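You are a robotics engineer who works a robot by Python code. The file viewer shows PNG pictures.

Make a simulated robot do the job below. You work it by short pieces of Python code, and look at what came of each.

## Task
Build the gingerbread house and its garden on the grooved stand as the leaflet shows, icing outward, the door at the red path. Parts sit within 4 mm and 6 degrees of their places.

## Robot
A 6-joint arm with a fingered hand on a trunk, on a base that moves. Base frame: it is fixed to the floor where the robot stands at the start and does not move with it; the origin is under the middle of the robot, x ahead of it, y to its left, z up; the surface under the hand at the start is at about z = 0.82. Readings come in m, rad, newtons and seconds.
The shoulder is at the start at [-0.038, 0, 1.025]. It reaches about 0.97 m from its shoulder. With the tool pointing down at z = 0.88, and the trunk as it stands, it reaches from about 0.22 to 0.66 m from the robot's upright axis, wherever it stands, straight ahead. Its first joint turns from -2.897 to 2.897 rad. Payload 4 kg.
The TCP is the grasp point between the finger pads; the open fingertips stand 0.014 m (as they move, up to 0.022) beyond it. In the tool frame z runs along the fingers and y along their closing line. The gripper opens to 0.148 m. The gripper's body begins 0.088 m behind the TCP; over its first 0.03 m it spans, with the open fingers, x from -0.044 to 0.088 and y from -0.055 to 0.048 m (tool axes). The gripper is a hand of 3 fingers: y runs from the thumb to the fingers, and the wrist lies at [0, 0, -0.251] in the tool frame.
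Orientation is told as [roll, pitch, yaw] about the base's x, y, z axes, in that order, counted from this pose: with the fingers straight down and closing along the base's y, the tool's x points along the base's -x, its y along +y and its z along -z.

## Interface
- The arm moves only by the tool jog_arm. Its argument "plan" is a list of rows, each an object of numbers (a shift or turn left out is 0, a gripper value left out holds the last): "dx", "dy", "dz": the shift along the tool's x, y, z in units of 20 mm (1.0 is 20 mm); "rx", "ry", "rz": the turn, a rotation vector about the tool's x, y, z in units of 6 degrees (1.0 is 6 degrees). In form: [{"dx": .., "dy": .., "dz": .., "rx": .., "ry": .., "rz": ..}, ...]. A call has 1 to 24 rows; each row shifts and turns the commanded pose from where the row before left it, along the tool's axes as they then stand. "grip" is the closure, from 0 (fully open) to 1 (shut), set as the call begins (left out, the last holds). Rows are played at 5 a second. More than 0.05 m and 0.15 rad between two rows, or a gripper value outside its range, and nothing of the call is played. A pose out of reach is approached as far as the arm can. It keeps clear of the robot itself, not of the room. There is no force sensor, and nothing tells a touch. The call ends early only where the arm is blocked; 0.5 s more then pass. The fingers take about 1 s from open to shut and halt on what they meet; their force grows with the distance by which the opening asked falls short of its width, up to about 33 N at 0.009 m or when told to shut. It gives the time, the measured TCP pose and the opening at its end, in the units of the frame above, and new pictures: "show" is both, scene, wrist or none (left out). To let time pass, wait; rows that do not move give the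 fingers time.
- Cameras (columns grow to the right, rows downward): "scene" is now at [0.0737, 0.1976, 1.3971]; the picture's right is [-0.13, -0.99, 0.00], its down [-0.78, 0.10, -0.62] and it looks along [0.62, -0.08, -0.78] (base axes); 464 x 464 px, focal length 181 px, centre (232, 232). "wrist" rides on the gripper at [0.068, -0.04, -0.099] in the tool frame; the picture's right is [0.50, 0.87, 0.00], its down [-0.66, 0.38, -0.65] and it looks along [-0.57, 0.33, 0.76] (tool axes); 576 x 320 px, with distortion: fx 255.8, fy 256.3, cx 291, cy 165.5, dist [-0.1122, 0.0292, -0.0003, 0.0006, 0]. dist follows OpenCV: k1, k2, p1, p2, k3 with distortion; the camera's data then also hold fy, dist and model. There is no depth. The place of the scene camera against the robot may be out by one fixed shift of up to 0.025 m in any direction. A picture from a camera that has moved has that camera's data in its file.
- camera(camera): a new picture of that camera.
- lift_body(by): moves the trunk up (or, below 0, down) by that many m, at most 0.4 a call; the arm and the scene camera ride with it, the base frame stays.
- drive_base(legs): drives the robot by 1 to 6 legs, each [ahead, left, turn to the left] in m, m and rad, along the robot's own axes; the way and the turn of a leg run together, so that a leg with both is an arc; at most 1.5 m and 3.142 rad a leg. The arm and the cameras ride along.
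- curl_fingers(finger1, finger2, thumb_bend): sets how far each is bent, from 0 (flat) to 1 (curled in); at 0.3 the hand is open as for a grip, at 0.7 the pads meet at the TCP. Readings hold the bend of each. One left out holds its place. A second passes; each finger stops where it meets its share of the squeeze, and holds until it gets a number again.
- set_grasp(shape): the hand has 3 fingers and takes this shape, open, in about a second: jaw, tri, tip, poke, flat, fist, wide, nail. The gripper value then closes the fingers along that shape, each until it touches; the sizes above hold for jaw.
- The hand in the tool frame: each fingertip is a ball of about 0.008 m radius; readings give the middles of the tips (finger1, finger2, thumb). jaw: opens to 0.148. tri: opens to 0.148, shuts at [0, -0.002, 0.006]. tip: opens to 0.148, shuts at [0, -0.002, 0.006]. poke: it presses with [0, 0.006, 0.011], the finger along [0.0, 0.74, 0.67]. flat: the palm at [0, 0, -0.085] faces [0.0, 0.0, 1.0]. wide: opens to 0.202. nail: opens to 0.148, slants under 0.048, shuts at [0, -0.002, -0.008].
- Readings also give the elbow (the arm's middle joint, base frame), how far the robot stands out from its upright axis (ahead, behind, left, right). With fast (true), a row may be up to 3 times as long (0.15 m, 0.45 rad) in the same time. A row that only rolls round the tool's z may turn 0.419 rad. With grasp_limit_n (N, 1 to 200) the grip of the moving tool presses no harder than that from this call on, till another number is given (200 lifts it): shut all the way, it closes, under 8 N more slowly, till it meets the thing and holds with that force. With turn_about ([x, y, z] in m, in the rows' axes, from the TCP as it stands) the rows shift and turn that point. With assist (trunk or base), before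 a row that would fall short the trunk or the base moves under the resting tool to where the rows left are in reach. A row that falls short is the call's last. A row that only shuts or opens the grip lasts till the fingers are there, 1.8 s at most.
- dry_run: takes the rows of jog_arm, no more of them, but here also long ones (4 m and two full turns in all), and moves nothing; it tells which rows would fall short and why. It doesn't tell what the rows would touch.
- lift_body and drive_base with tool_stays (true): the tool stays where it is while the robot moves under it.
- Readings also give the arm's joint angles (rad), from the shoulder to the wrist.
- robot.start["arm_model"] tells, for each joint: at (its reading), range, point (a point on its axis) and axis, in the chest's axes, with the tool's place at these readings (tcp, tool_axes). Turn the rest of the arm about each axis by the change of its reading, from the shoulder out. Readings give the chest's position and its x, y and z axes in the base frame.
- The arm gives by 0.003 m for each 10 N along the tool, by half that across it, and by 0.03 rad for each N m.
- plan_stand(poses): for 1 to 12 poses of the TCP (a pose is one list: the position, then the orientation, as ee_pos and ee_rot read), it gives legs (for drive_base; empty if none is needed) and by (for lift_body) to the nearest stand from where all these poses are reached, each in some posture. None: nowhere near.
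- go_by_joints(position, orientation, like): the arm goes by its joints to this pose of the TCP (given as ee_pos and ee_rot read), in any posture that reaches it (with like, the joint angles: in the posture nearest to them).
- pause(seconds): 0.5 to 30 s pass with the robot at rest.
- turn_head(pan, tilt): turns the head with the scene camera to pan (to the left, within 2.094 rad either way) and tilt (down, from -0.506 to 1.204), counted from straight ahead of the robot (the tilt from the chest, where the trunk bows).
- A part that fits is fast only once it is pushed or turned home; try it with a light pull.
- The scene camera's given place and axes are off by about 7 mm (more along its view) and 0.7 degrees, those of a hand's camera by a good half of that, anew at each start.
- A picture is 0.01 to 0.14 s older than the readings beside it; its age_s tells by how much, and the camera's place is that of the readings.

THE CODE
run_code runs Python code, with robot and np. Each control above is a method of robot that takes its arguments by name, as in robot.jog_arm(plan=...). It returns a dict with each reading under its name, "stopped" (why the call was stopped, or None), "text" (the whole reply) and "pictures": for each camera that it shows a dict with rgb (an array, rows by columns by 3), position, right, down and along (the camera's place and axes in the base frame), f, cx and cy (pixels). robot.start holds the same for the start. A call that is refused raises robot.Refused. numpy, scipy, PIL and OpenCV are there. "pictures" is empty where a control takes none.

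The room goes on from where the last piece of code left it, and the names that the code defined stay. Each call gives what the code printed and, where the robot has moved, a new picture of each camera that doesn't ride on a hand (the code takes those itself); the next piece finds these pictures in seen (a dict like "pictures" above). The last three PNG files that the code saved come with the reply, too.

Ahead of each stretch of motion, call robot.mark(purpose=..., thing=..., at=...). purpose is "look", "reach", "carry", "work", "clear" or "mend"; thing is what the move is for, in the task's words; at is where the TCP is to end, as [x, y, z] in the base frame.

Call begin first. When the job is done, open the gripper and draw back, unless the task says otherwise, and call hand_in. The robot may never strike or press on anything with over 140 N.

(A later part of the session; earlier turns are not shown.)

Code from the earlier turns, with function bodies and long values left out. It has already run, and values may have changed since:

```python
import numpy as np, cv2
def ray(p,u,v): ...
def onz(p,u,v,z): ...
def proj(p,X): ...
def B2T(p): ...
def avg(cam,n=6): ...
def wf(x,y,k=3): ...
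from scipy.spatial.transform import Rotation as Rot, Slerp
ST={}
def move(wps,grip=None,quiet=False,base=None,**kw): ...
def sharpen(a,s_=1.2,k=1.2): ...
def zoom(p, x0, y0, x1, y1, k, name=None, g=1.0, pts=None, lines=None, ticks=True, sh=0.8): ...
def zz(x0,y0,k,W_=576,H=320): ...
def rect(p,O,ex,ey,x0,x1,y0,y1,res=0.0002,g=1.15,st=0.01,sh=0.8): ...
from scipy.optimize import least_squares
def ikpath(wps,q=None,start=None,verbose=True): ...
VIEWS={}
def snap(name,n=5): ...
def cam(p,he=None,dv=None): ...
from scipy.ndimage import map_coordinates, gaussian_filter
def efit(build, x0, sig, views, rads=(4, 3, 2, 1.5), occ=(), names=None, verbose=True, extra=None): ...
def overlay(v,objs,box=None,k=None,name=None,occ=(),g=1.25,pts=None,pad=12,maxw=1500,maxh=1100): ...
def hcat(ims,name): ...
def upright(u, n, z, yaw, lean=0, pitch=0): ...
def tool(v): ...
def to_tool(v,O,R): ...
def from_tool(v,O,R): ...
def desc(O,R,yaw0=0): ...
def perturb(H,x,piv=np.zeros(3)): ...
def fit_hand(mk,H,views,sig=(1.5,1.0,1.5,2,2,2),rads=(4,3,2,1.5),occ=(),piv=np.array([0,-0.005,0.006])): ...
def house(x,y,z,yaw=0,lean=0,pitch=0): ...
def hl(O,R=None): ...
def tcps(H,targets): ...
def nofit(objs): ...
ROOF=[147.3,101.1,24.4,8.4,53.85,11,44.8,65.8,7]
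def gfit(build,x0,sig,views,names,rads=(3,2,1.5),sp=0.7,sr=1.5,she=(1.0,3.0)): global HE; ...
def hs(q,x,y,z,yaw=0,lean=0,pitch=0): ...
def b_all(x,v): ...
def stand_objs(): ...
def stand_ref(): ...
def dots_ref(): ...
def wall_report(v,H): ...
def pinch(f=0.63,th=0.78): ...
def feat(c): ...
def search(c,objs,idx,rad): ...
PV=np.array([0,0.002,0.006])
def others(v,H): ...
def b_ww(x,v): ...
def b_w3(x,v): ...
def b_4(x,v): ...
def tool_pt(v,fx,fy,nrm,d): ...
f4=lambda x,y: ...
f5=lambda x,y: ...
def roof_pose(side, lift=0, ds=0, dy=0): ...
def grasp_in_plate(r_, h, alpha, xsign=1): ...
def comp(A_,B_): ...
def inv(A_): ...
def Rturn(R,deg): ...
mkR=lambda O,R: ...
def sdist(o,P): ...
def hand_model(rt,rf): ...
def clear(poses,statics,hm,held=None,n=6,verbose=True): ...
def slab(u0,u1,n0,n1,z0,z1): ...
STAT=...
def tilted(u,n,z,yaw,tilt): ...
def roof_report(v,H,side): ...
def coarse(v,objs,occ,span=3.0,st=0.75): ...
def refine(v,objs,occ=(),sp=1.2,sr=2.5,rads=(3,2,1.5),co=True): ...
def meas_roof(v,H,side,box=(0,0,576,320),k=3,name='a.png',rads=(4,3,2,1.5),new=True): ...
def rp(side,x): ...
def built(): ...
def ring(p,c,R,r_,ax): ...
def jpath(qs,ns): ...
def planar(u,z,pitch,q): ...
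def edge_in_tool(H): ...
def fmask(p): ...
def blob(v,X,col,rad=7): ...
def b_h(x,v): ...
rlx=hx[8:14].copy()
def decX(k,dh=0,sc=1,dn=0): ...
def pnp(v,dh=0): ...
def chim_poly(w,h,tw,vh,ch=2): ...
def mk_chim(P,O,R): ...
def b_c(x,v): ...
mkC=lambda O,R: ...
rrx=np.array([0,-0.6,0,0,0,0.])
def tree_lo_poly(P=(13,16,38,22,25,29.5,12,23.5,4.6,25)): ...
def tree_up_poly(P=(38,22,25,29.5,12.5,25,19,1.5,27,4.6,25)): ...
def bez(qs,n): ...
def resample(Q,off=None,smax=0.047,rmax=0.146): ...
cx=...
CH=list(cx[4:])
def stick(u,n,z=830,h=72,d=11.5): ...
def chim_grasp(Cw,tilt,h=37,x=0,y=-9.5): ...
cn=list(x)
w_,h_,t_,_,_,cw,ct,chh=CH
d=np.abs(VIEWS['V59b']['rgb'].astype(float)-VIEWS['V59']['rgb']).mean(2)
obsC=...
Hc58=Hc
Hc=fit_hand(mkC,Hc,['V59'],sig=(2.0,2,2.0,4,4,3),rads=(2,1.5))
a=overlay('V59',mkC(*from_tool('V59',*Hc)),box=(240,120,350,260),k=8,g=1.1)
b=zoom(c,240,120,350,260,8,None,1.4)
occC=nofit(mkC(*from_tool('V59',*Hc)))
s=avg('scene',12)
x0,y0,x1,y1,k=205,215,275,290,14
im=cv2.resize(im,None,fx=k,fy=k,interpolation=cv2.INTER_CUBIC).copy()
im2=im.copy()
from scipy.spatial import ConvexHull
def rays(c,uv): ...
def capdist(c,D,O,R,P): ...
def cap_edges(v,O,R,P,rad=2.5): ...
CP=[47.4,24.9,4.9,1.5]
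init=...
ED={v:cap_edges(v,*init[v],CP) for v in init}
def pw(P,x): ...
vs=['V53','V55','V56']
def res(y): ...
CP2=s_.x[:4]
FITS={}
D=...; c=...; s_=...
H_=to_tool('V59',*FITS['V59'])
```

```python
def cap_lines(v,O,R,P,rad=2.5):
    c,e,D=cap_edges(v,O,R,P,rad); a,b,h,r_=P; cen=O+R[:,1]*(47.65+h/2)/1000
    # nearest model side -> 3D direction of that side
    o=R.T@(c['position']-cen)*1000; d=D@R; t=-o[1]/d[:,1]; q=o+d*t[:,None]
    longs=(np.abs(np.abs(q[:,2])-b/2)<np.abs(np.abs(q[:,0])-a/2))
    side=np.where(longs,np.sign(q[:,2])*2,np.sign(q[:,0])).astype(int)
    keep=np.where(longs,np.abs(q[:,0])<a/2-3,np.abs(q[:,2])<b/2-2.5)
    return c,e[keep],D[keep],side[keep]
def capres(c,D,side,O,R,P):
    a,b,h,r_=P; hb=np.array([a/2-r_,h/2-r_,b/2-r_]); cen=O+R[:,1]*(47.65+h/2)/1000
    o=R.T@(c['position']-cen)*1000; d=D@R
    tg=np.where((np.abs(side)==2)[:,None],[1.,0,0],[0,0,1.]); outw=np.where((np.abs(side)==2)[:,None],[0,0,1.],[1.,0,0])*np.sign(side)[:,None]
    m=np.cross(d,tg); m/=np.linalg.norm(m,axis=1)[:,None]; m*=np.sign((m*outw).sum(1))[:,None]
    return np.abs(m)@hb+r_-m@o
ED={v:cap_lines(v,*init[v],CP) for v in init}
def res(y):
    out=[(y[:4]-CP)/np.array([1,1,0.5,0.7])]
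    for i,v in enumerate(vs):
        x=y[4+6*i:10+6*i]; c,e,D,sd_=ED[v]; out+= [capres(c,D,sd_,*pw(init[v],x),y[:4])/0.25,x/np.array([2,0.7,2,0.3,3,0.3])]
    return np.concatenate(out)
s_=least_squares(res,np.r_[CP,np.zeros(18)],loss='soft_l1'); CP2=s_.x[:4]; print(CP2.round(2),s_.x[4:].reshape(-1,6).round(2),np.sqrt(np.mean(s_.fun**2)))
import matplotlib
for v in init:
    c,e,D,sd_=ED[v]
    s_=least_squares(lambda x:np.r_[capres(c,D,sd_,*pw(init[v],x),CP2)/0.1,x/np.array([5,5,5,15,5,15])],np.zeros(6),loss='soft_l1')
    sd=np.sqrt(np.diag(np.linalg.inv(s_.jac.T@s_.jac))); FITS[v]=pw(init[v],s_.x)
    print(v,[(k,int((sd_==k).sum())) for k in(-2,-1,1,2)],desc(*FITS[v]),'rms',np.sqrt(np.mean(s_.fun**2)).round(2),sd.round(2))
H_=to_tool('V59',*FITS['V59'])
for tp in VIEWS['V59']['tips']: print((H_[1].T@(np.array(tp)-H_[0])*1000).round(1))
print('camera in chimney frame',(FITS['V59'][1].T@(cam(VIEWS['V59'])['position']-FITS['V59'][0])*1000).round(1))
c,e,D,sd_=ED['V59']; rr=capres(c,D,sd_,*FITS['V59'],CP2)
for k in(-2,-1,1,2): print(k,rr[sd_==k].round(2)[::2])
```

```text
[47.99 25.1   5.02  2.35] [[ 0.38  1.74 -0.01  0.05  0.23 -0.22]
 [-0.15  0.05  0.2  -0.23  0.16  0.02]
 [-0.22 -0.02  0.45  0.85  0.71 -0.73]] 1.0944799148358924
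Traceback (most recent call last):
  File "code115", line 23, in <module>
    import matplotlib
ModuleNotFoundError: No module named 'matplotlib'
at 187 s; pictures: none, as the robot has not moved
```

```python
for v in init:
    c,e,D,sd_=ED[v]
    s_=least_squares(lambda x:np.r_[capres(c,D,sd_,*pw(init[v],x),CP2)/0.1,x/np.array([5,5,5,15,5,15])],np.zeros(6),loss='cauchy')
    sd=np.sqrt(np.diag(np.linalg.inv(s_.jac.T@s_.jac))); FITS[v]=pw(init[v],s_.x)
    print(v,[(k,int((sd_==k).sum())) for k in(-2,-1,1,2)],desc(*FITS[v]),'rms',np.sqrt(np.mean(s_.fun**2)).round(2),sd.round(2))
    rr=capres(c,D,sd_,*FITS[v],CP2)
    for k in(-2,-1,1,2): print('   ',k,rr[sd_==k].round(2)[::3])
H_=to_tool('V59',*FITS['V59'])
for tp in VIEWS['V59']['tips']: print((H_[1].T@(np.array(tp)-H_[0])*1000).round(1))
print('camera in chimney frame',(FITS['V59'][1].T@(cam(VIEWS['V59'])['position']-FITS['V59'][0])*1000).round(1))
```

```text
V53 [(-2, 39), (-1, 17), (1, 20), (2, 38)] u,n,z=[321.1  43.3 831.1] yaw -0.69 lean 0.69 pitch -0.19 rms 1.66 [0.11 0.27 0.05 0.6  0.08 0.25]
    -2 [-0.23  0.78  0.54 -0.09  0.12  0.07 -0.05 -0.16 -0.04 -0.03 -0.04  0.08
 -0.05]
    -1 [-0.03  0.06  0.09  0.12 -0.06 -0.09]
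    1 [-0.11 -0.02 -0.06  0.01  0.03  0.04 -0.01]
    2 [ 0.02  0.02  0.01 -0.05  0.02  0.02  0.03  0.03 -0.03 -0.02 -0.    0.01
  0.03]
V55 [(-2, 48), (-1, 20), (1, 20), (2, 46)] u,n,z=[385.7 100.2 828.7] yaw 8.56 lean 0.36 pitch 0.04 rms 3.91 [0.04 0.16 0.04 0.73 0.17 0.71]
    -2 [ 0.69 -0.28  0.45 -0.51 -0.71 -0.69 -0.66 -0.64 -0.57 -0.38 -0.31  0.26
 -0.46  0.04  0.05 -0.07]
    -1 [-0.    0.08  0.04 -0.   -0.1  -0.02  0.01]
    1 [-0.08  0.05  0.01 -0.13  1.26  1.    1.19]
    2 [-0.08 -0.07 -0.    0.07 -0.1   0.03 -0.01  0.12  0.13  0.03 -0.08 -0.06
  0.02  0.04 -0.06 -0.04]
V56 [(-2, 63), (-1, 26), (1, 27), (2, 41)] u,n,z=[382.3 100.7 828.8] yaw 8.08 lean 1.73 pitch -2.46 rms 2.33 [0.03 0.19 0.04 0.43 0.13 0.57]
    -2 [ 0.4   0.26  0.3   0.21  0.16 -0.85  0.23 -0.86  0.04  0.11  0.06 -0.85
  0.07  0.01 -0.01 -0.03 -0.05 -0.03 -0.02 -0.13 -0.07]
    -1 [-0.04 -0.08 -0.08  0.01 -0.04 -0.04  0.05  0.05  0.04]
    1 [-0.04  0.02 -0.08 -0.06 -0.04  0.01 -0.06 -0.    0.14]
    2 [ 0.06 -0.16 -0.02 -0.06 -0.06 -0.06  0.08 -0.    0.05  0.    0.15  0.1
  0.06  0.01]
V58 [(-2, 62), (-1, 27), (1, 31), (2, 59)] u,n,z=[387.3  98.9 829.9] yaw 20.75 lean -1.26 pitch -0.17 rms 1.82 [0.04 0.16 0.04 0.46 0.08 0.35]
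    -2 [ 0.39  0.17  0.35  0.3   0.17  0.21  0.25  0.28  0.1  -0.29 -0.43 -0.48
 -0.19 -0.08  0.07  0.06 -0.12 -0.1   0.    0.02  0.  ]
    -1 [-0.02 -0.04 -0.02  0.01 -0.02  0.   -0.02  0.04  0.01]
    1 [-0.05 -0.01 -0.06 -0.11 -0.11  0.07  0.3   0.33  0.35  0.29  0.35]
    2 [ 0.14  0.22 -0.08 -0.09 -0.01 -0.1  -0.02  0.02  0.01  0.05  0.13  0.39
  0.02 -0.03  0.01  0.04  0.08  0.07  0.01  0.  ]
V59 [(-2, 61), (-1, 27), (1, 32), (2, 44)] u,n,z=[ 365.1  492.  1001.7] yaw 12.64 lean -7.69 pitch 1.08 rms 4.33 [0.03 0.12 0.02 0.54 0.09 0.26]
    -2 [ 1.01  0.97  1.07  1.21  1.22  1.13  1.04  1.    0.96  0.   -0.08 -0.07
 -0.07 -0.07 -0.11  0.1   0.14  0.05  0.   -0.04  0.03]
    -1 [ 0.04 -0.01 -0.   -0.05  0.05 -0.09 -0.04  0.01  0.06]
    1 [-0.15 -0.02 -0.05  0.08  0.01 -0.06  0.02 -0.02  0.02  0.01  0.04]
    2 [ 0.04 -0.04  0.1  -0.86 -0.01 -0.09  0.    0.01 -0.03  0.02 -0.07  0.03
  0.13 -0.01 -0.05]
[-1.1 36.5 18.5]
[-29.2  29.4   2.6]
[ -2.7  32.6 -16.7]
camera in chimney frame [ 32.  158.5  -2.1]
at 187 s; pictures: none, as the robot has not moved
```

```python
Hc=to_tool('V59',*pw(FITS['V59'],[0,0,0,0,0,-1.5]))
print(desc(*from_tool('V59',*Hc)))
occC=nofit(mkC(*from_tool('V59',*Hc)))
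print('rlx',np.round(rlx,2),ROOF)
def b_rr(x,v): return mkR(*rp(-1,x[:6]))+mkR(*rp(1,x[6:]))
xr=efit(b_rr,np.r_[rlx+np.array([1.2,-1,0,0,0,0]),0,-1,0,0,0,0],[1.5,1.5,1.0,0.5,0.5,1]*2,['V59'],rads=(3,2,1.5),occ=occC,names='dy ds lift rx ry rz dy ds lift rx ry rz'.split())
overlay('V59',b_rr(xr,0),box=(240,150,490,320),k=6,name='b.png',occ=occC)
def notch_pts(xr):
    out=[]
    for sd_,xx in((-1,xr[:6]),(1,xr[6:])):
        O,R=rp(sd_,xx); out.append([hl(O+R@np.array([a,ROOF[1]-b,c_])/1000) for a,b,c_ in((-12.2,0,0),(12.2,0,0),(0,0,-3.5),(0,8.4,-3.5),(0,8.4,3.5))])
    return np.array(out)
print(notch_pts(xr))
```

```text
u,n,z=[ 363.8  491.7 1001.7] yaw 12.44 lean -7.68 pitch -0.41
rlx [ 1.18 -0.42 -0.06  0.29 -0.36 -0.38] [147.3, 101.1, 24.4, 8.4, 53.85, 11, 44.8, 65.8, 7]
{'V59': 411} rms 0.26
dy=2.98(0.28) ds=-2.21(0.58) lift=0.61(0.45) rx=0.17(0.27) ry=-0.06(0.20) rz=-0.73(0.25) dy=-0.30(0.12) ds=-0.71(0.22) lift=-0.55(0.21) rx=0.43(0.32) ry=-0.38(0.23) rz=-0.40(0.19)
b.png box (240, 150, 490, 320) k 6
[[[-4.100e+00  1.470e+01  9.679e+02]
  [-4.300e+00 -9.700e+00  9.677e+02]
  [-1.700e+00  2.500e+00  9.653e+02]
  [-7.700e+00  2.600e+00  9.594e+02]
  [-1.260e+01  2.600e+00  9.643e+02]]

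 [[ 3.100e+00 -1.210e+01  9.682e+02]
  [ 3.300e+00  1.230e+01  9.682e+02]
  [ 7.000e-01  1.000e-01  9.657e+02]
  [ 6.600e+00  1.000e-01  9.597e+02]
  [ 1.160e+01  0.000e+00  9.646e+02]]]
at 187 s; pictures: b.png
```

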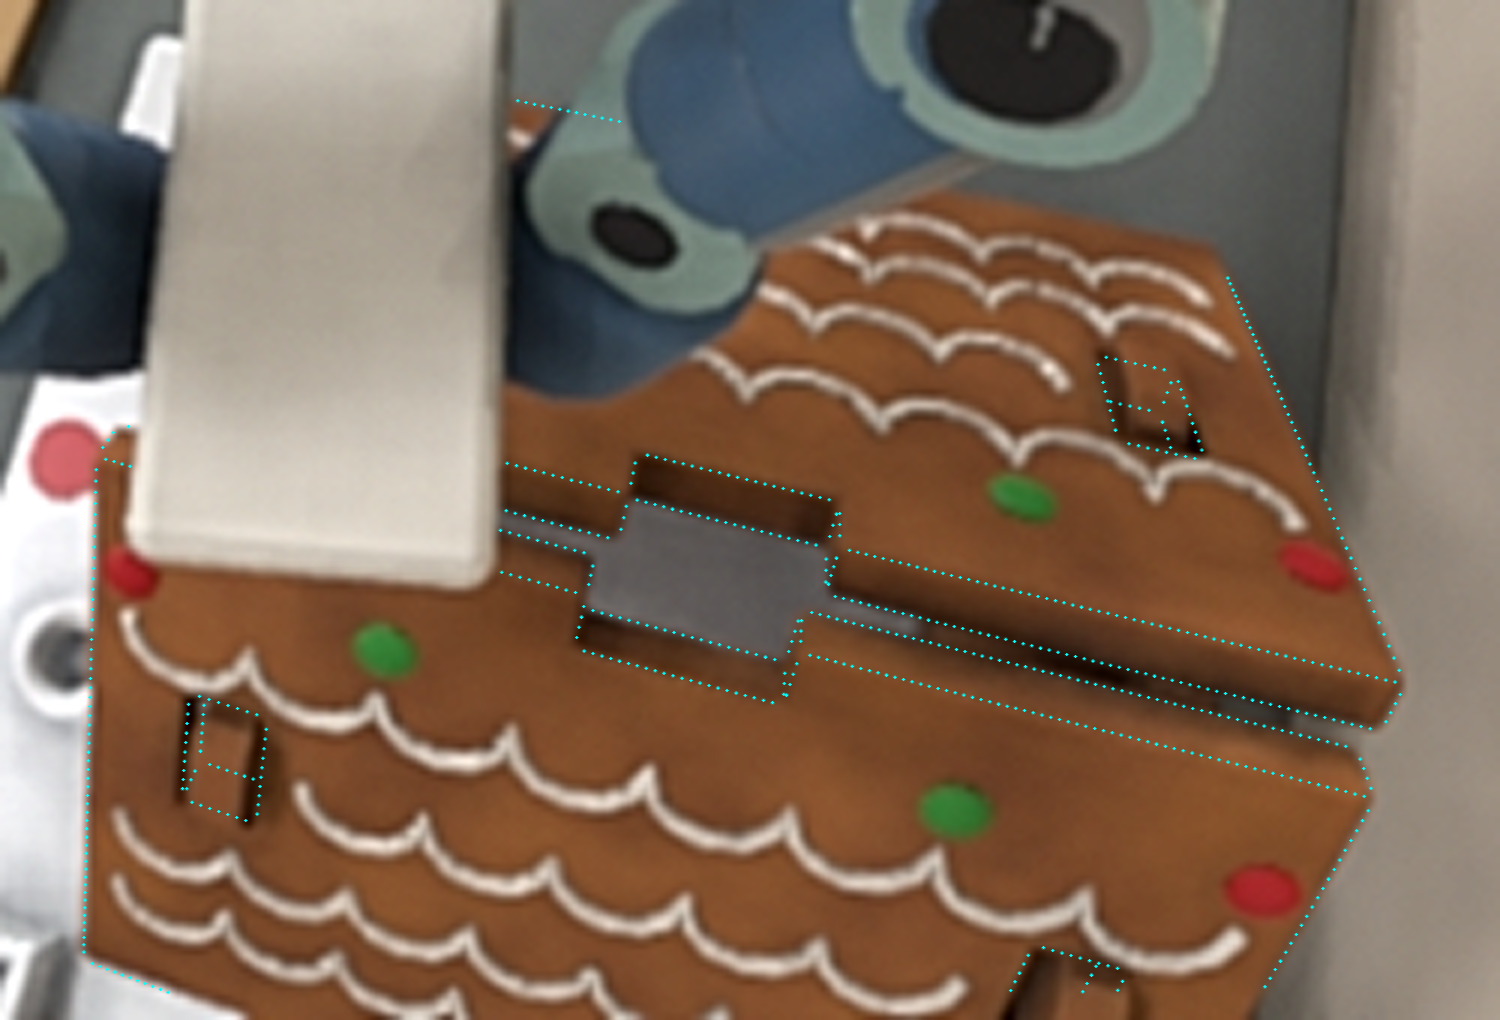

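```python
def chimE(x,y,z,lean,yaw=0):
    O,R=house(x,y,z,yaw,lean); return O-R[:,2]*CH[2]/2000,R
seq=[chimE(-0.4,-6.8,974,12),chimE(-0.4,-6.8,965,12),chimE(-0.4,-11,965,12),chimE(-0.4,-11.2,961,6),chimE(-0.4,-10.6,956.5,0)]
W=tcps(Hc,[(p,0.02,0.08) for p in seq])
ikpath(W)
ST2=dict(STAT); ST2['rl']=mkR(*rp(-1,xr[:6]))[0]; ST2['rr']=mkR(*rp(1,xr[6:]))[0]
clear([tool('V59')]+[w[:2] for w in W],ST2,hand_model(22,19),held=(mkC,Hc),n=8)
```

```text
[0.356 0.526 1.016] q [-0.45  0.33  1.82 -0.02  0.49  2.47] err 0.0000 margin 0.44
[0.356 0.526 1.007] q [-0.45  0.35  1.83 -0.02  0.47  2.47] err 0.0000 margin 0.53
[0.357 0.522 1.007] q [-0.44  0.34  1.84 -0.01  0.47  2.46] err 0.0000 margin 0.54
[0.356 0.526 1.003] q [-0.5   0.37  1.79 -0.24  0.54  2.67] err 0.0000 margin 0.33
[0.356 0.531 0.998] q [-0.55  0.41  1.74 -0.4   0.63  2.82] err 0.0000 margin 0.18
0 {'hand': (np.float64(32.7), 'f1', 'rl'), 'held': (np.float64(6.0), '', 'rl')}
1 {'hand': (np.float64(23.8), 'f1', 'rl'), 'held': (np.float64(1.2), '', 'rr')}
2 {'hand': (np.float64(23.8), 'f1', 'rl'), 'held': (np.float64(-1.1), '', 'rl')}
3 {'hand': (np.float64(21.3), 'f1', 'rl'), 'held': (np.float64(-2.0), '', 'rl')}
4 {'hand': (np.float64(16.6), 'thumb', 'rl'), 'held': (np.float64(-2.0), '', 'rl')}
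at 187 s; pictures: none, as the robot has not moved
```

```python
W=tcps(Hc,[(chimE(-2,-14,985,8,2),0.02,0.1),(seq[0],0.008,0.06)])
move(W,base=tool('V59')); print(ST['fingertips'],ST['joint angles'])
snap('V60')
def chim_in_hand(v,H,prior=1.0):
    P=from_tool(v,*H)
    for it in range(2):
        c,e,D,sd_=cap_lines(v,*P,CP2,2.0)
        s_=least_squares(lambda x:np.r_[capres(c,D,sd_,*pw(P,x),CP2)/0.1,x/np.array([5,5,5,15,5,15])],np.zeros(6),loss='cauchy'); P=pw(P,s_.x)
    H2=to_tool(v,*P); print(v,desc(*P),'in hand',(H2[0]*1000).round(1),'change deg',np.degrees(Rot.from_matrix(H[1].T@H2[1]).as_rotvec()).round(1),[(H2[1].T@(np.array(tp)-H2[0])*1000).round(1).tolist() for tp in VIEWS[v]['tips']])
    return H2
H59=chim_in_hand('V59',to_tool('V59',*FITS['V59'])); H60=chim_in_hand('V60',H59)
occC=nofit(mkC(*from_tool('V60',*Hc)))
refine('V60',b_rr(xr,0),occ=occC)
a=overlay('V60',b_rr(xr,0),box=(130,60,470,320),k=5,name='a.png',occ=occC)
P=from_tool('V60',*Hc); print(desc(*P),'E',hl(P[0]+P[1][:,2]*CH[2]/2000))
```

```text
rows 6 t 189.1 stopped None T [0.3563 0.526  1.0168] err mm [-0.2  0.2  0.8] rot [-0.328, 0.188, 2.369] w 0.0198
[[0.0176, 0.009, 0.0093], [-0.0154, 0.0069, 0.0078], [0.0002, -0.0218, 0.0122]] [-0.45, 0.337, 0.0, 1.82, -0.003, 0.492, 2.457]
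V59 u,n,z=[ 365.2  492.  1001.8] yaw 12.66 lean -7.68 pitch 1.15 in hand [ 1.  -4.1 44.3] change deg [0.  0.  0.1] [[-1.1, 36.4, 18.6], [-29.2, 29.4, 2.6], [-2.7, 32.6, -16.7]]
V60 u,n,z=[372.7 537.4 975.4] yaw 1.57 lean 11.41 pitch 0.86 in hand [ 0.8 -3.  44.6] change deg [-0.9  0.3 -0.6] [[-1.0, 36.5, 18.3], [-29.0, 29.4, 2.1], [-2.4, 33.2, -17.0]]
{'V60': 275} rms 0.34
x=0.34(0.24) y=-0.47(0.24) z=-0.42(0.21) rx=-0.12(2.03) ry=3.11(1.86) rz=2.08(1.62)
a.png box (130, 60, 470, 320) k 5
u,n,z=[372.2 537.8 975.4] yaw 1.58 lean 12.30 pitch -0.29 E [ 5.000e-01 -6.700e+00  9.732e+02]
at 189 s; pictures: scene, a.png
```

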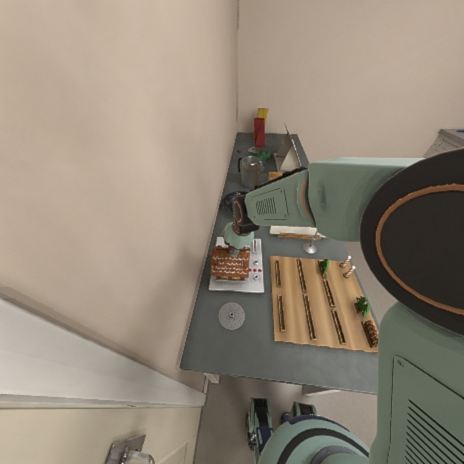

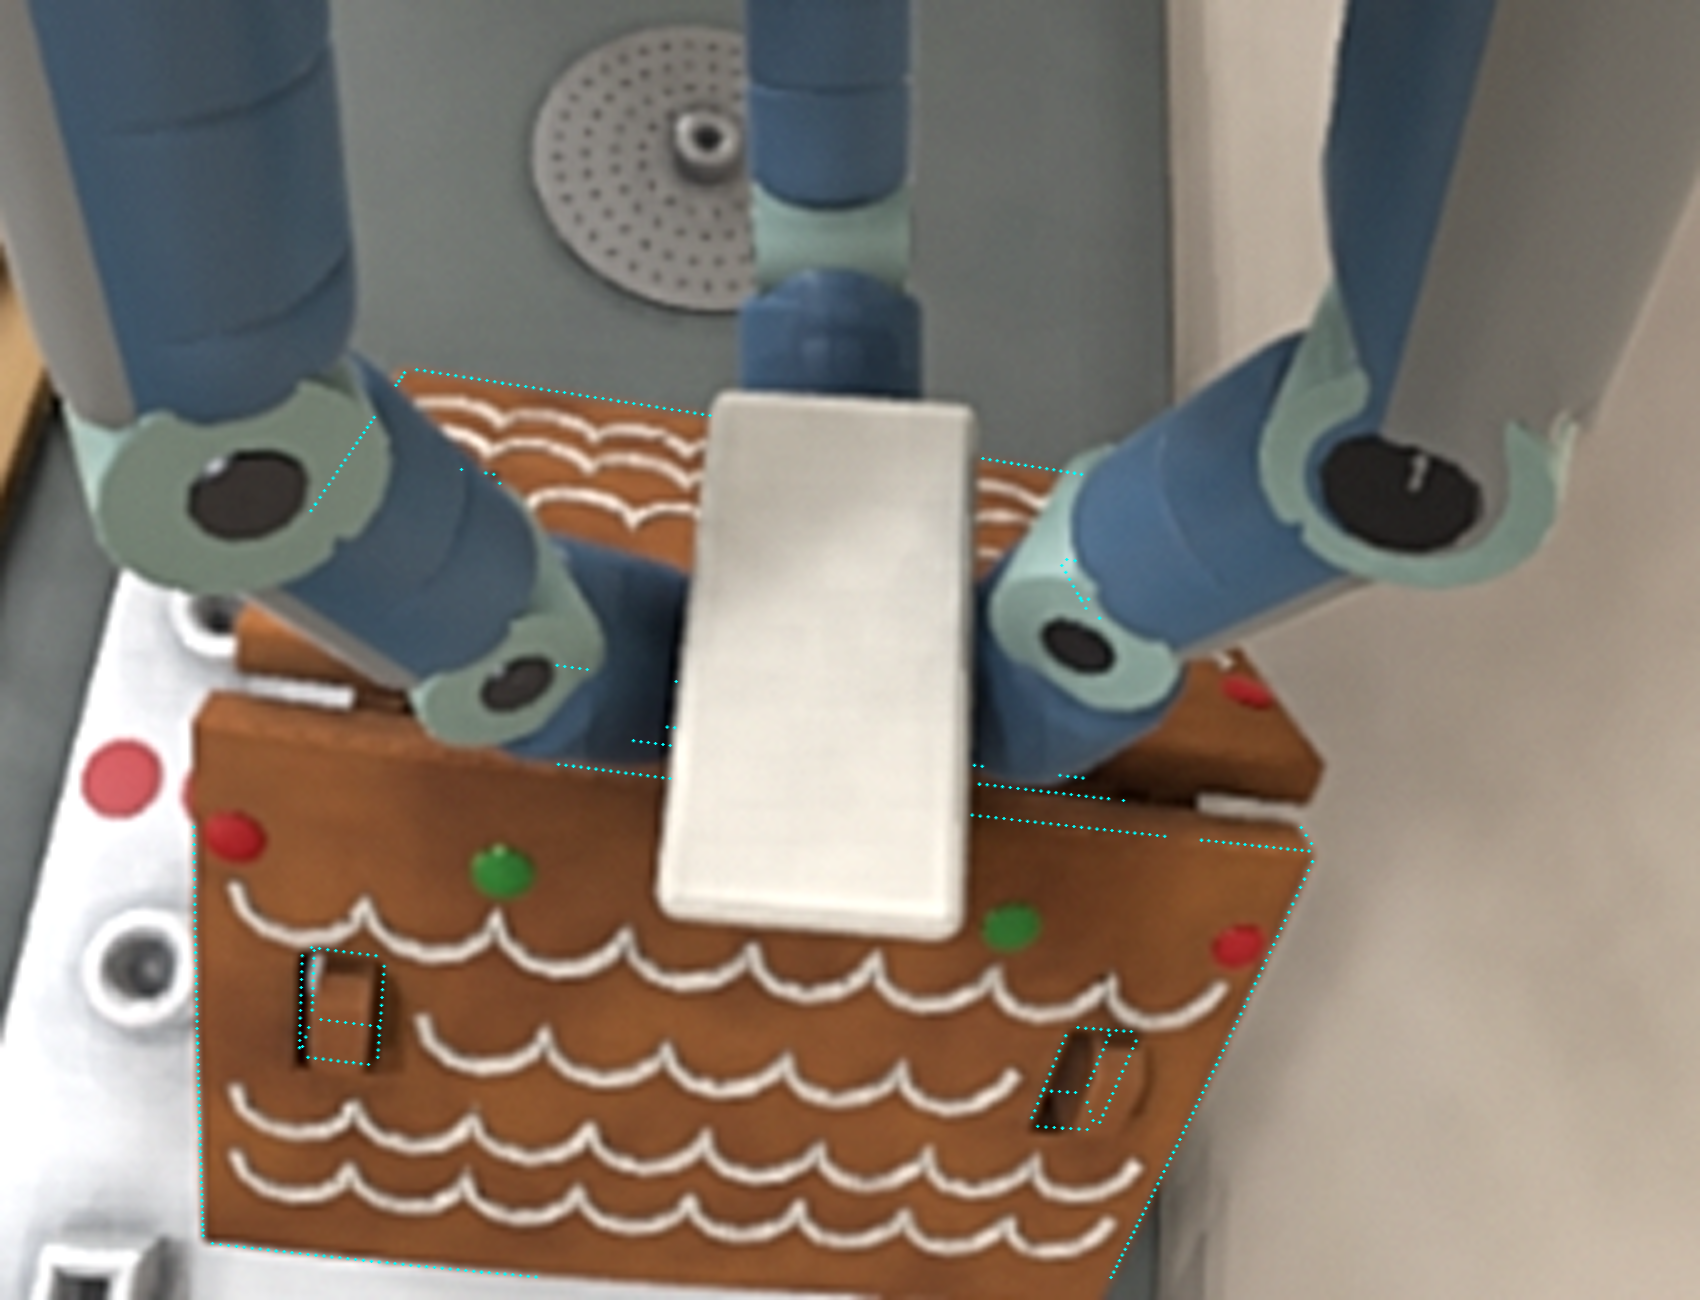

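```python
overlay('V60',dots_ref(),box=(130,180,200,280),k=8,name='b.png')
Hc=comp(inv(tool('V60')),pw(from_tool('V60',*Hc),[0,0,0,-0.4,0,0]))
P=from_tool('V60',*Hc); print(desc(*P),'E',hl(P[0]+P[1][:,2]*CH[2]/2000))
W=tcps(Hc,[(chimE(-0.3,-6.9,965,12),0.004,0.05),(chimE(-0.3,-10.8,964.8,12),0.002,0.05)])
move(W,base=tool('V60')); print(ST['fingertips'])
snap('V61'); H61=chim_in_hand('V61',H60)
occC=nofit(mkC(*from_tool('V61',*Hc)))
refine('V61',b_rr(xr,0)[1:],occ=occC)
a=overlay('V61',b_rr(xr,0),box=(130,60,470,320),k=5,name='a.png',occ=occC)
P=from_tool('V61',*Hc); print(desc(*P),'E',hl(P[0]+P[1][:,2]*CH[2]/2000))
```

```text
b.png box (130, 180, 200, 280) k 8
u,n,z=[372.2 537.5 975.3] yaw 1.58 lean 11.90 pitch -0.29 E [ 5.000e-01 -7.000e+00  9.732e+02]
rows 5 t 190.4 stopped None T [0.355  0.5218 1.0069] err mm [-1.6  0.3  0.1] rot [-0.333, 0.197, 2.369] w 0.0198
[[0.0176, 0.009, 0.0093], [-0.0154, 0.0069, 0.0078], [0.0002, -0.0218, 0.0122]]
V61 u,n,z=[371.4 534.6 966.6] yaw 1.50 lean 12.71 pitch 2.73 in hand [ 1.2 -4.2 44.6] change deg [1.2 0.2 1.3] [[-1.1, 36.7, 18.5], [-29.2, 29.9, 2.3], [-2.5, 32.7, -16.8]]
{'V61': 211} rms 0.34
x=2.16(0.18) y=1.34(0.21) z=-0.77(0.28) rx=0.43(1.99) ry=2.07(2.02) rz=-1.30(1.69)
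a.png box (130, 60, 470, 320) k 5
u,n,z=[371.3 535.9 965.8] yaw 1.41 lean 12.03 pitch 0.28 E [-4.000e-01 -8.500e+00  9.636e+02]
at 190 s; pictures: scene, b.png, a.png
```

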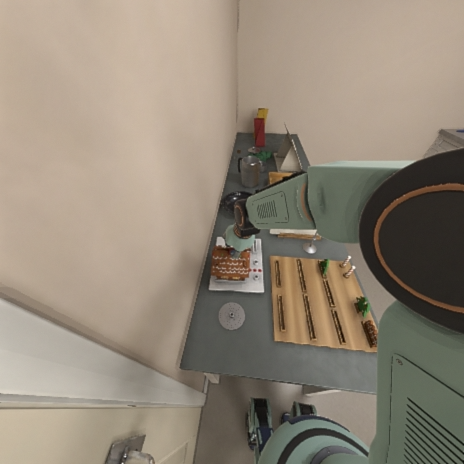

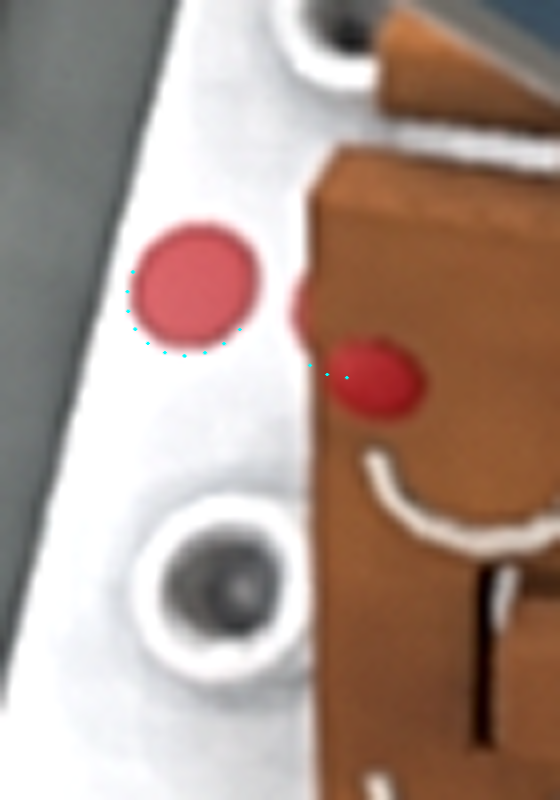

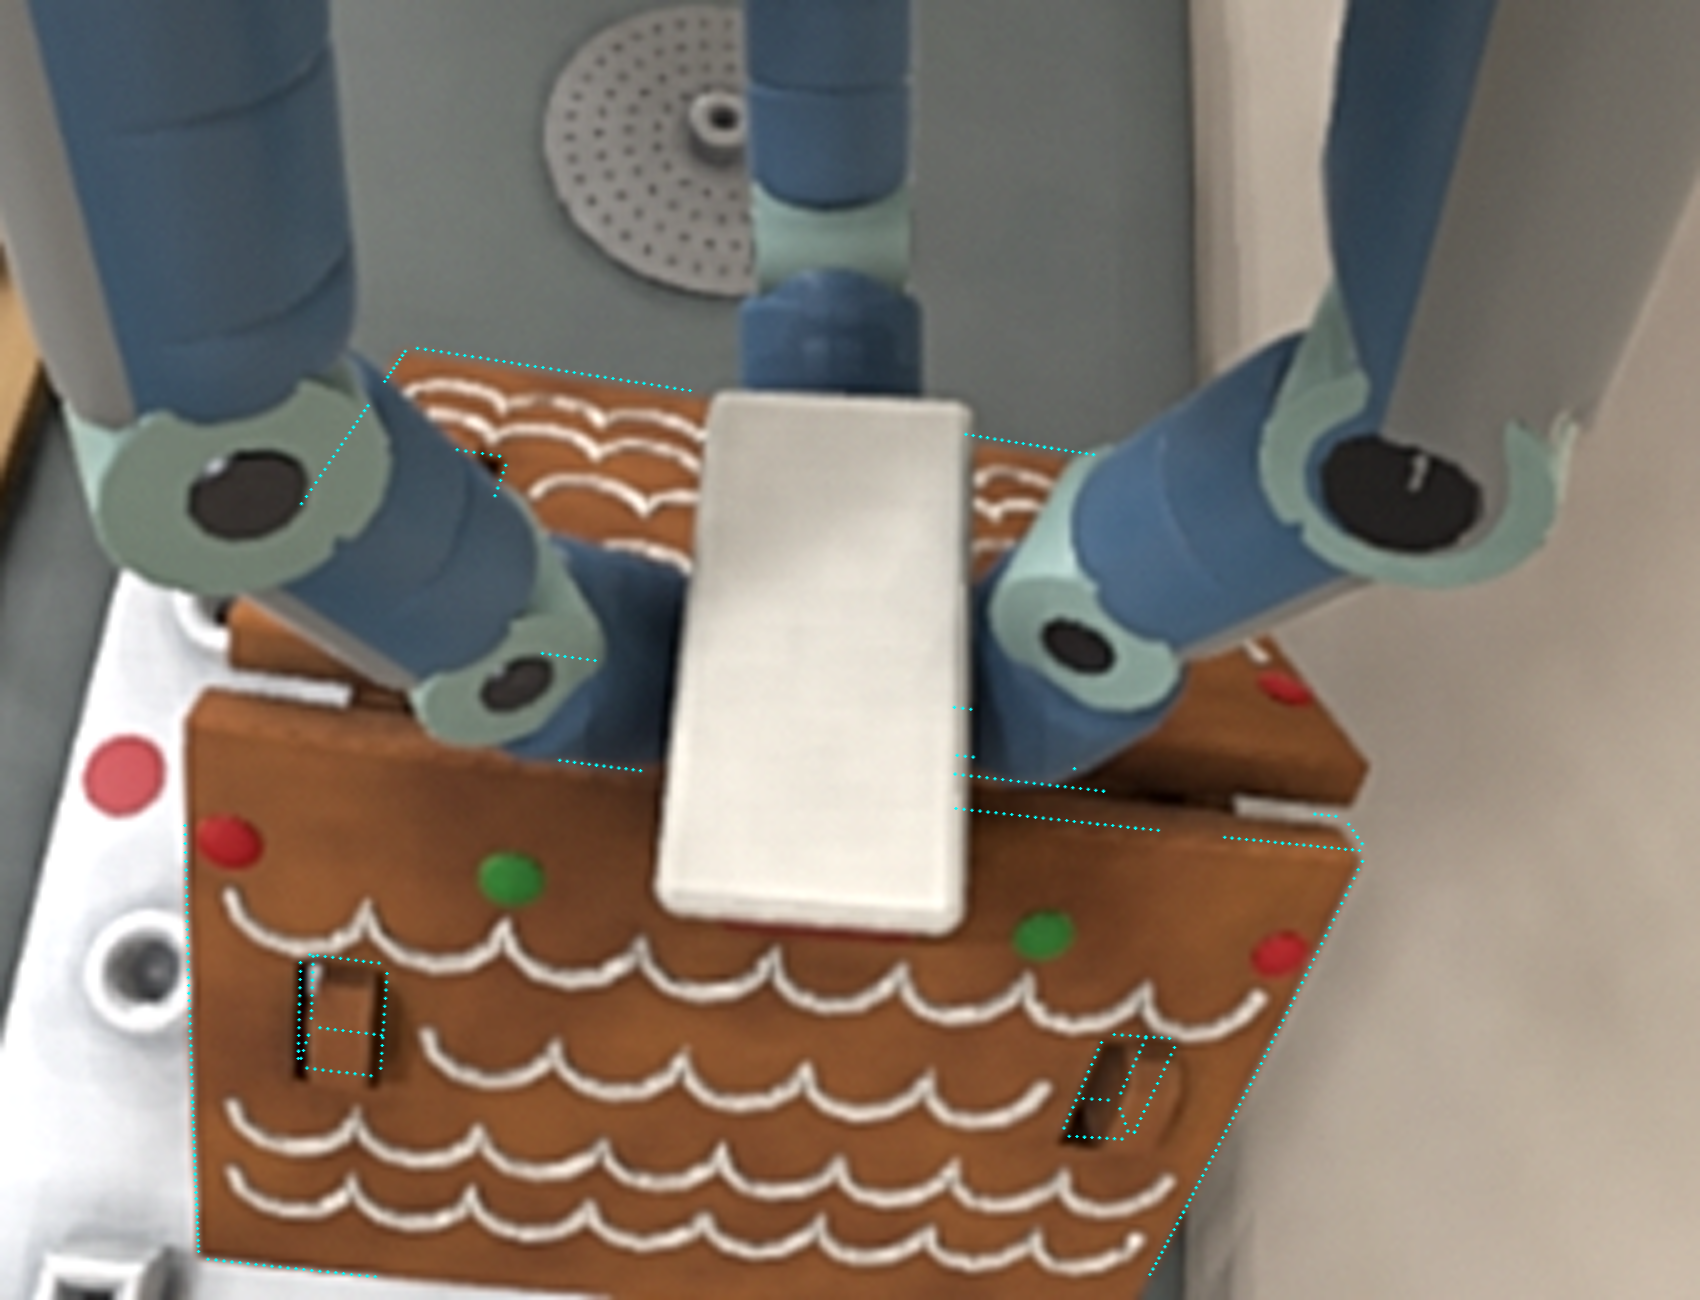

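```python
def track(va,vb,X,half=9,rad=8):
    # X: 3D point (by view va); returns the pixel where it is found in vb (plane-free template match with scale)
    ca,cb=cam(VIEWS[va]),cam(VIEWS[vb]); a=proj(ca,X[None])[0]; b=proj(cb,X[None])[0]
    sc=np.linalg.norm(X-ca['position'])/np.linalg.norm(X-cb['position'])
    g=np.mgrid[-half:half+1,-half:half+1].reshape(2,-1).T[:,::-1].astype(float)
    def samp(c,P): return np.concatenate([map_coordinates(gaussian_filter(c['rgb'][...,k].astype('f4'),0.6),P[:,::-1].T,order=1) for k in range(3)])
    T=samp(ca,a+g); T=T-T.mean()
    def f(d):
        S=samp(cb,b+d+g*sc); S=S-S.mean(); return S*(S@T)/(S@S)-T
    best=min(((np.sum(f(np.array([i,j]))**2),i,j) for i in range(-rad,rad+1,2) for j in range(-rad,rad+1,2)))
    s_=least_squares(f,np.array(best[1:],float)+0.01,diff_step=None,x_scale=1.0); return b,b+s_.x
def onplane(c,uv,O,nrm):
    o,d=ray(c,*uv); return o+d*((O-o)@nrm)/(d@nrm)
f5=zz(130,60,5); c=cam(VIEWS['V60']); Ol,Rl=rp(-1,xr[:6]); Or,Rr_=rp(1,xr[6:])
FE={'dot':onz(c,*f5(122,778),0.835),'sock':onz(c,*f5(140,968),0.848),'fencesock':onz(c,*f5(90,1275),0.848),'knob':onz(c,*f5(705,140),0.84),
    'Rg1':onplane(c,f5(503,872),Or+Rr_[:,2]*0.004,Rr_[:,2]),'Rg2':onplane(c,f5(1012,927),Or+Rr_[:,2]*0.004,Rr_[:,2]),'Rr1':onplane(c,f5(235,835),Or+Rr_[:,2]*0.004,Rr_[:,2]),'Rr2':onplane(c,f5(1238,946),Or+Rr_[:,2]*0.004,Rr_[:,2]),'Rlow':onplane(c,f5(700,1180),Or+Rr_[:,2]*0.004,Rr_[:,2]),
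    'Lr':onplane(c,f5(1247,693),Ol+Rl[:,2]*0.004,Rl[:,2]),'Llow':onplane(c,f5(590,455),Ol+Rl[:,2]*0.004,Rl[:,2]),'Lc':onplane(c,f5(245,670),Ol,Rl[:,2])}
def shifts(va,vb,keys=None):
    cb=cam(VIEWS[vb])
    for k,X in FE.items():
        if keys and k not in keys: continue
        b,b2=track(va,vb,X,half=5 if k in('Lr','Lc') else 8); X2=onz(cb,*b2,X[2]); print(k,hl(X),'shift',(hl(X2)-hl(X))[:2].round(1))
dv61=VIEWS['V61'].pop('dv'); shifts('V60','V61')
```

```text
dot [-3.000e-01 -1.235e+02  8.350e+02] shift [-1.   0.3]
sock [  37.6 -106.9  848. ] shift [-1.  0.]
fencesock [  93.6 -103.8  848. ] shift [-2.9 -0.6]
knob [-188.3  -14.7  840. ] shift [ 0.1 -0.1]
Rg1 [ 18.1 -34.  958.4] shift [-1.3 -1.9]
Rg2 [ 18.6  34.4 958.5] shift [-1.2 -1.9]
Rr1 [ 17.6 -68.2 958.5] shift [-1.3 -1.8]
Rr2 [ 18.8  68.  958.7] shift [-1.3 -1.9]
Rlow [5.750e+01 5.000e-01 9.187e+02] shift [-1.  -1.8]
Lr [-17.6  70.3 959.9] shift [-1.2 -2.4]
Llow [-56.4 -31.4 921. ] shift [-1.  -1.9]
Lc [-9.000e-01 -6.840e+01  9.712e+02] shift [-1.5 -2. ]
at 190 s; pictures: none, as the robot has not moved
```

```python
ex_,ey_=house(0,0,0)[1][:,0],-house(0,0,0)[1][:,2]
VIEWS['V61']['dv']=np.r_[ex_*0.001-ey_*0.0001+[0,0,-0.0005],0,0,0]
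P=from_tool('V61',*Hc); E=hl(P[0]+P[1][:,2]*CH[2]/2000); print(desc(*P),'E',E)
W=tcps(Hc,[(chimE(-0.3,E[1]+0.2,963.5,7),0.002,0.045),(chimE(-0.3,E[1]+0.3,961,5),0.0015,0.04)])
move(W,base=tool('V61')); print(ST['fingertips'])
snap('V62'); H62=chim_in_hand('V62',H61); shifts('V60','V62')
a=zoom(cam(VIEWS['V62']),130,60,470,320,5,'a.png',1.25)
```

```text
u,n,z=[370.7 534.  966.1] yaw 1.49 lean 12.04 pitch 0.41 E [ -1.1 -10.5 963.9]
rows 6 t 192.0 stopped None T [0.3566 0.5273 1.0058] err mm [-0.  -0.4  3. ] rot [-0.218, 0.252, 2.386] w 0.0199
[[0.0176, 0.009, 0.0093], [-0.0154, 0.0069, 0.0078], [0.0002, -0.0218, 0.0122]]
V62 u,n,z=[371.3 535.7 964.2] yaw 3.78 lean 7.38 pitch -1.45 in hand [-0.8 -4.1 43.3] change deg [ 1.9  1.9 -4.1] [[-2.2, 36.5, 18.0], [-29.1, 27.2, 1.2], [-2.1, 31.4, -17.1]]
dot [-3.000e-01 -1.235e+02  8.350e+02] shift [-7.   5.8]
sock [  37.6 -106.9  848. ] shift [-0.4  1. ]
fencesock [  93.6 -103.8  848. ] shift [-1.5 -0.3]
knob [-188.3  -14.7  840. ] shift [15.5 -7.5]
Rg1 [ 18.1 -34.  958.4] shift [-0.1 -0.1]
Rg2 [ 18.6  34.4 958.5] shift [0.1 0. ]
Rr1 [ 17.6 -68.2 958.5] shift [-0.4  0.5]
Rr2 [ 18.8  68.  958.7] shift [0.  0.3]
Rlow [5.750e+01 5.000e-01 9.187e+02] shift [ 0.1 -0.3]
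Lr [-17.6  70.3 959.9] shift [0.1 0. ]
Llow [-56.4 -31.4 921. ] shift [ 0.1 -0.5]
Lc [-9.000e-01 -6.840e+01  9.712e+02] shift [-0.5  0.1]
at 192 s; pictures: scene, a.png
```

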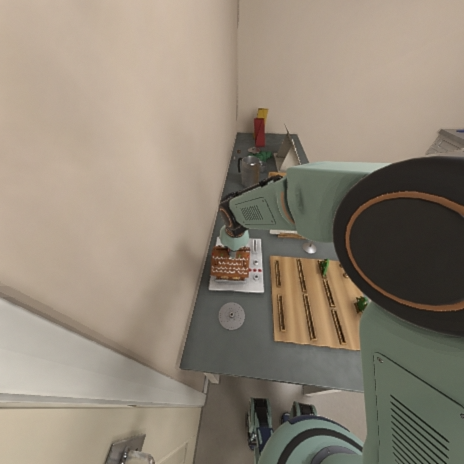

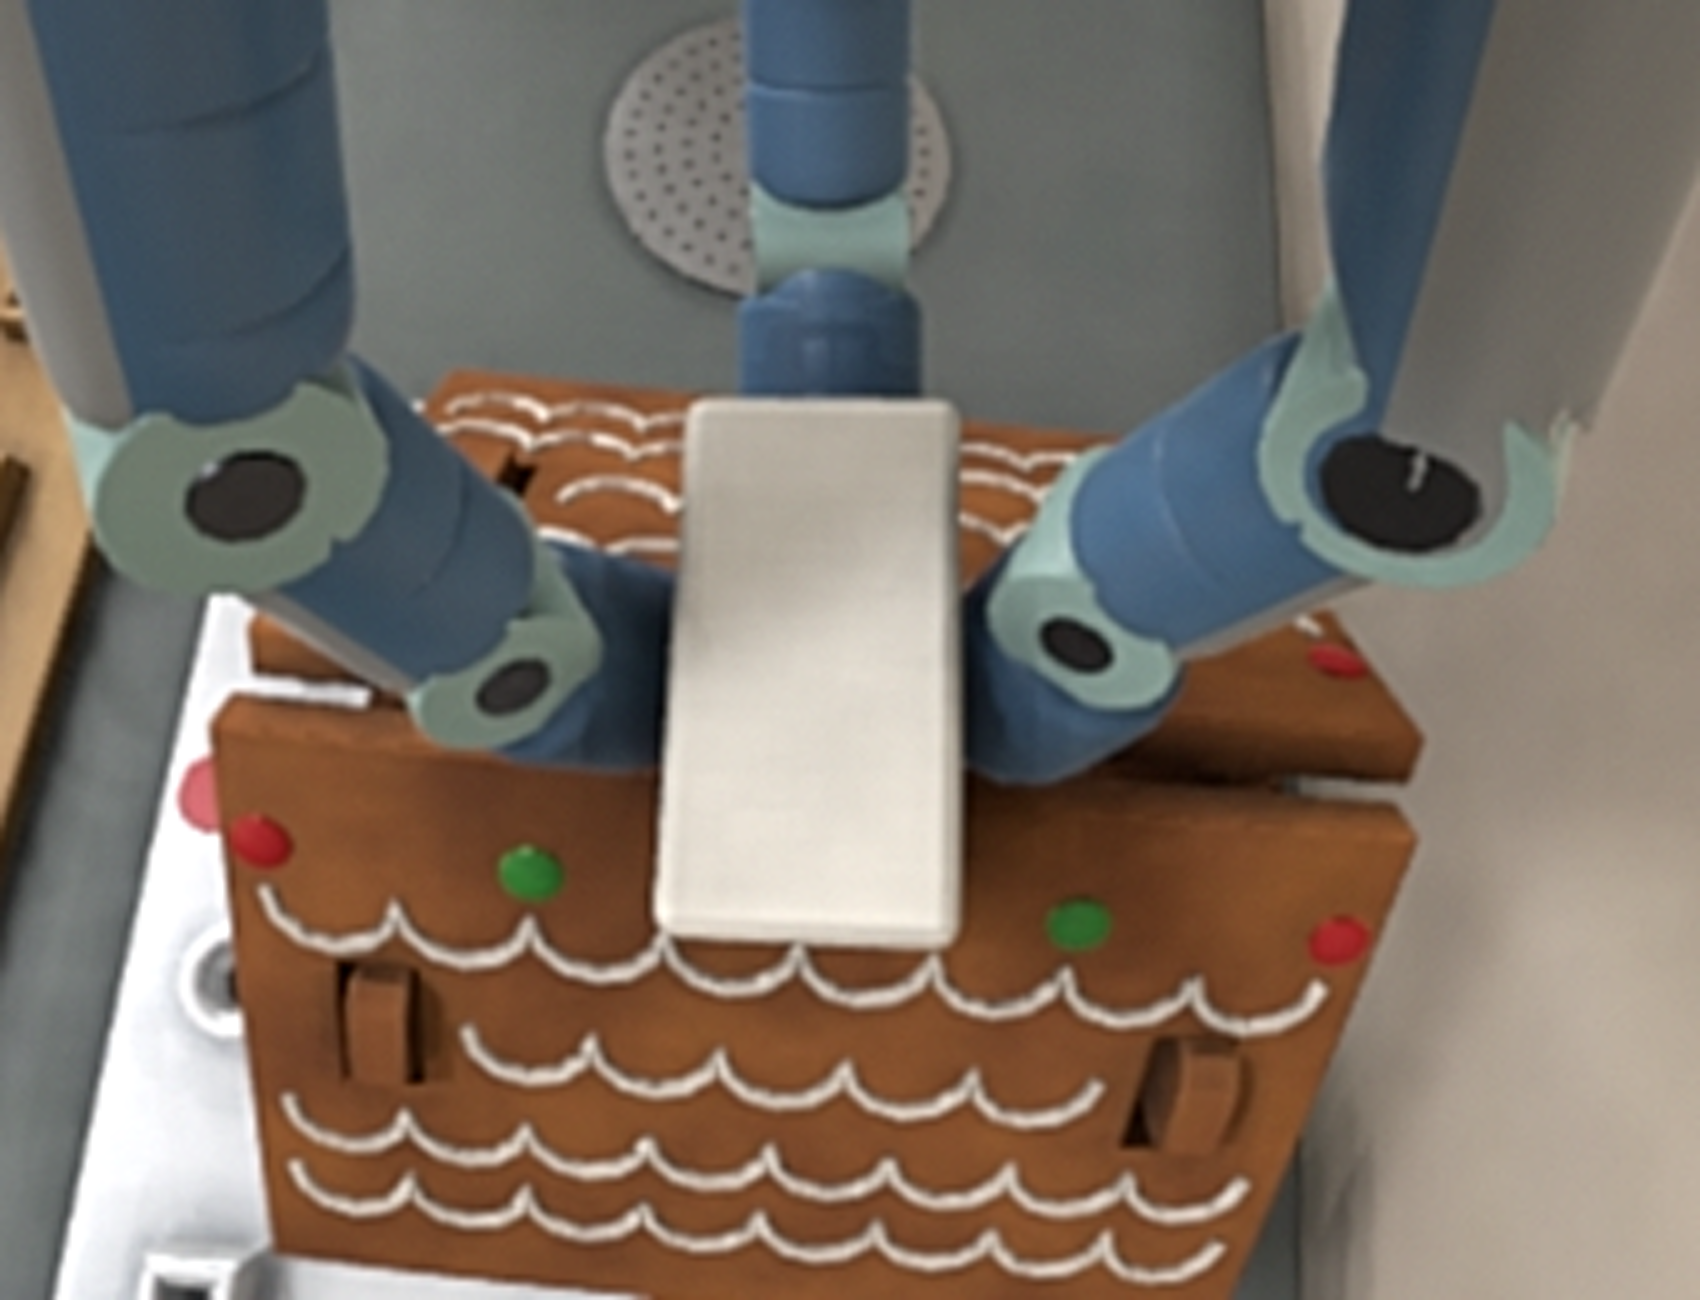

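```python
O_,R_=house(0,0,965.5)
a=rect(cam(VIEWS['V59']),O_,ey_,-ex_,-0.022,0.022,-0.018,0.018,res=0.00005,g=1.8,st=0.002)
O2,_=house(0,0,959.5)
b=rect(cam(VIEWS['V59']),O2,ey_,-ex_,-0.022,0.022,-0.018,0.018,res=0.00005,g=1.8,st=0.002)
hcat([a,b],'a.png'); print(hl(cam(VIEWS['V59'])['position']))
VIEWS['V62'].pop('dv',None)
refine('V62',b_rr(xr,0),occ=nofit(mkC(*from_tool('V62',*H62))))
P=from_tool('V62',*H62); print(desc(*P),[hl(P[0]+P[1]@np.array([a,0,b])/1000).tolist() for a in(-5,5) for b in(10.5,-10.5)])
c=cam(VIEWS['V43']); zoom(c,195,15,230,55,24,'b.png',2.6);
```

```text
[  16.2  -13.6 1159.1]
{'V62': 271} rms 0.34
x=-0.30(0.20) y=0.14(0.21) z=0.16(0.16) rx=-0.49(2.07) ry=1.07(1.70) rz=1.37(1.63)
u,n,z=[371.  535.7 964.4] yaw 3.86 lean 7.34 pitch -1.50 [[-5.4, -9.0, 963.2], [-6.2, 11.8, 965.8], [4.6, -8.6, 962.9], [3.8, 12.2, 965.6]]
at 192 s; pictures: a.png, b.png
```

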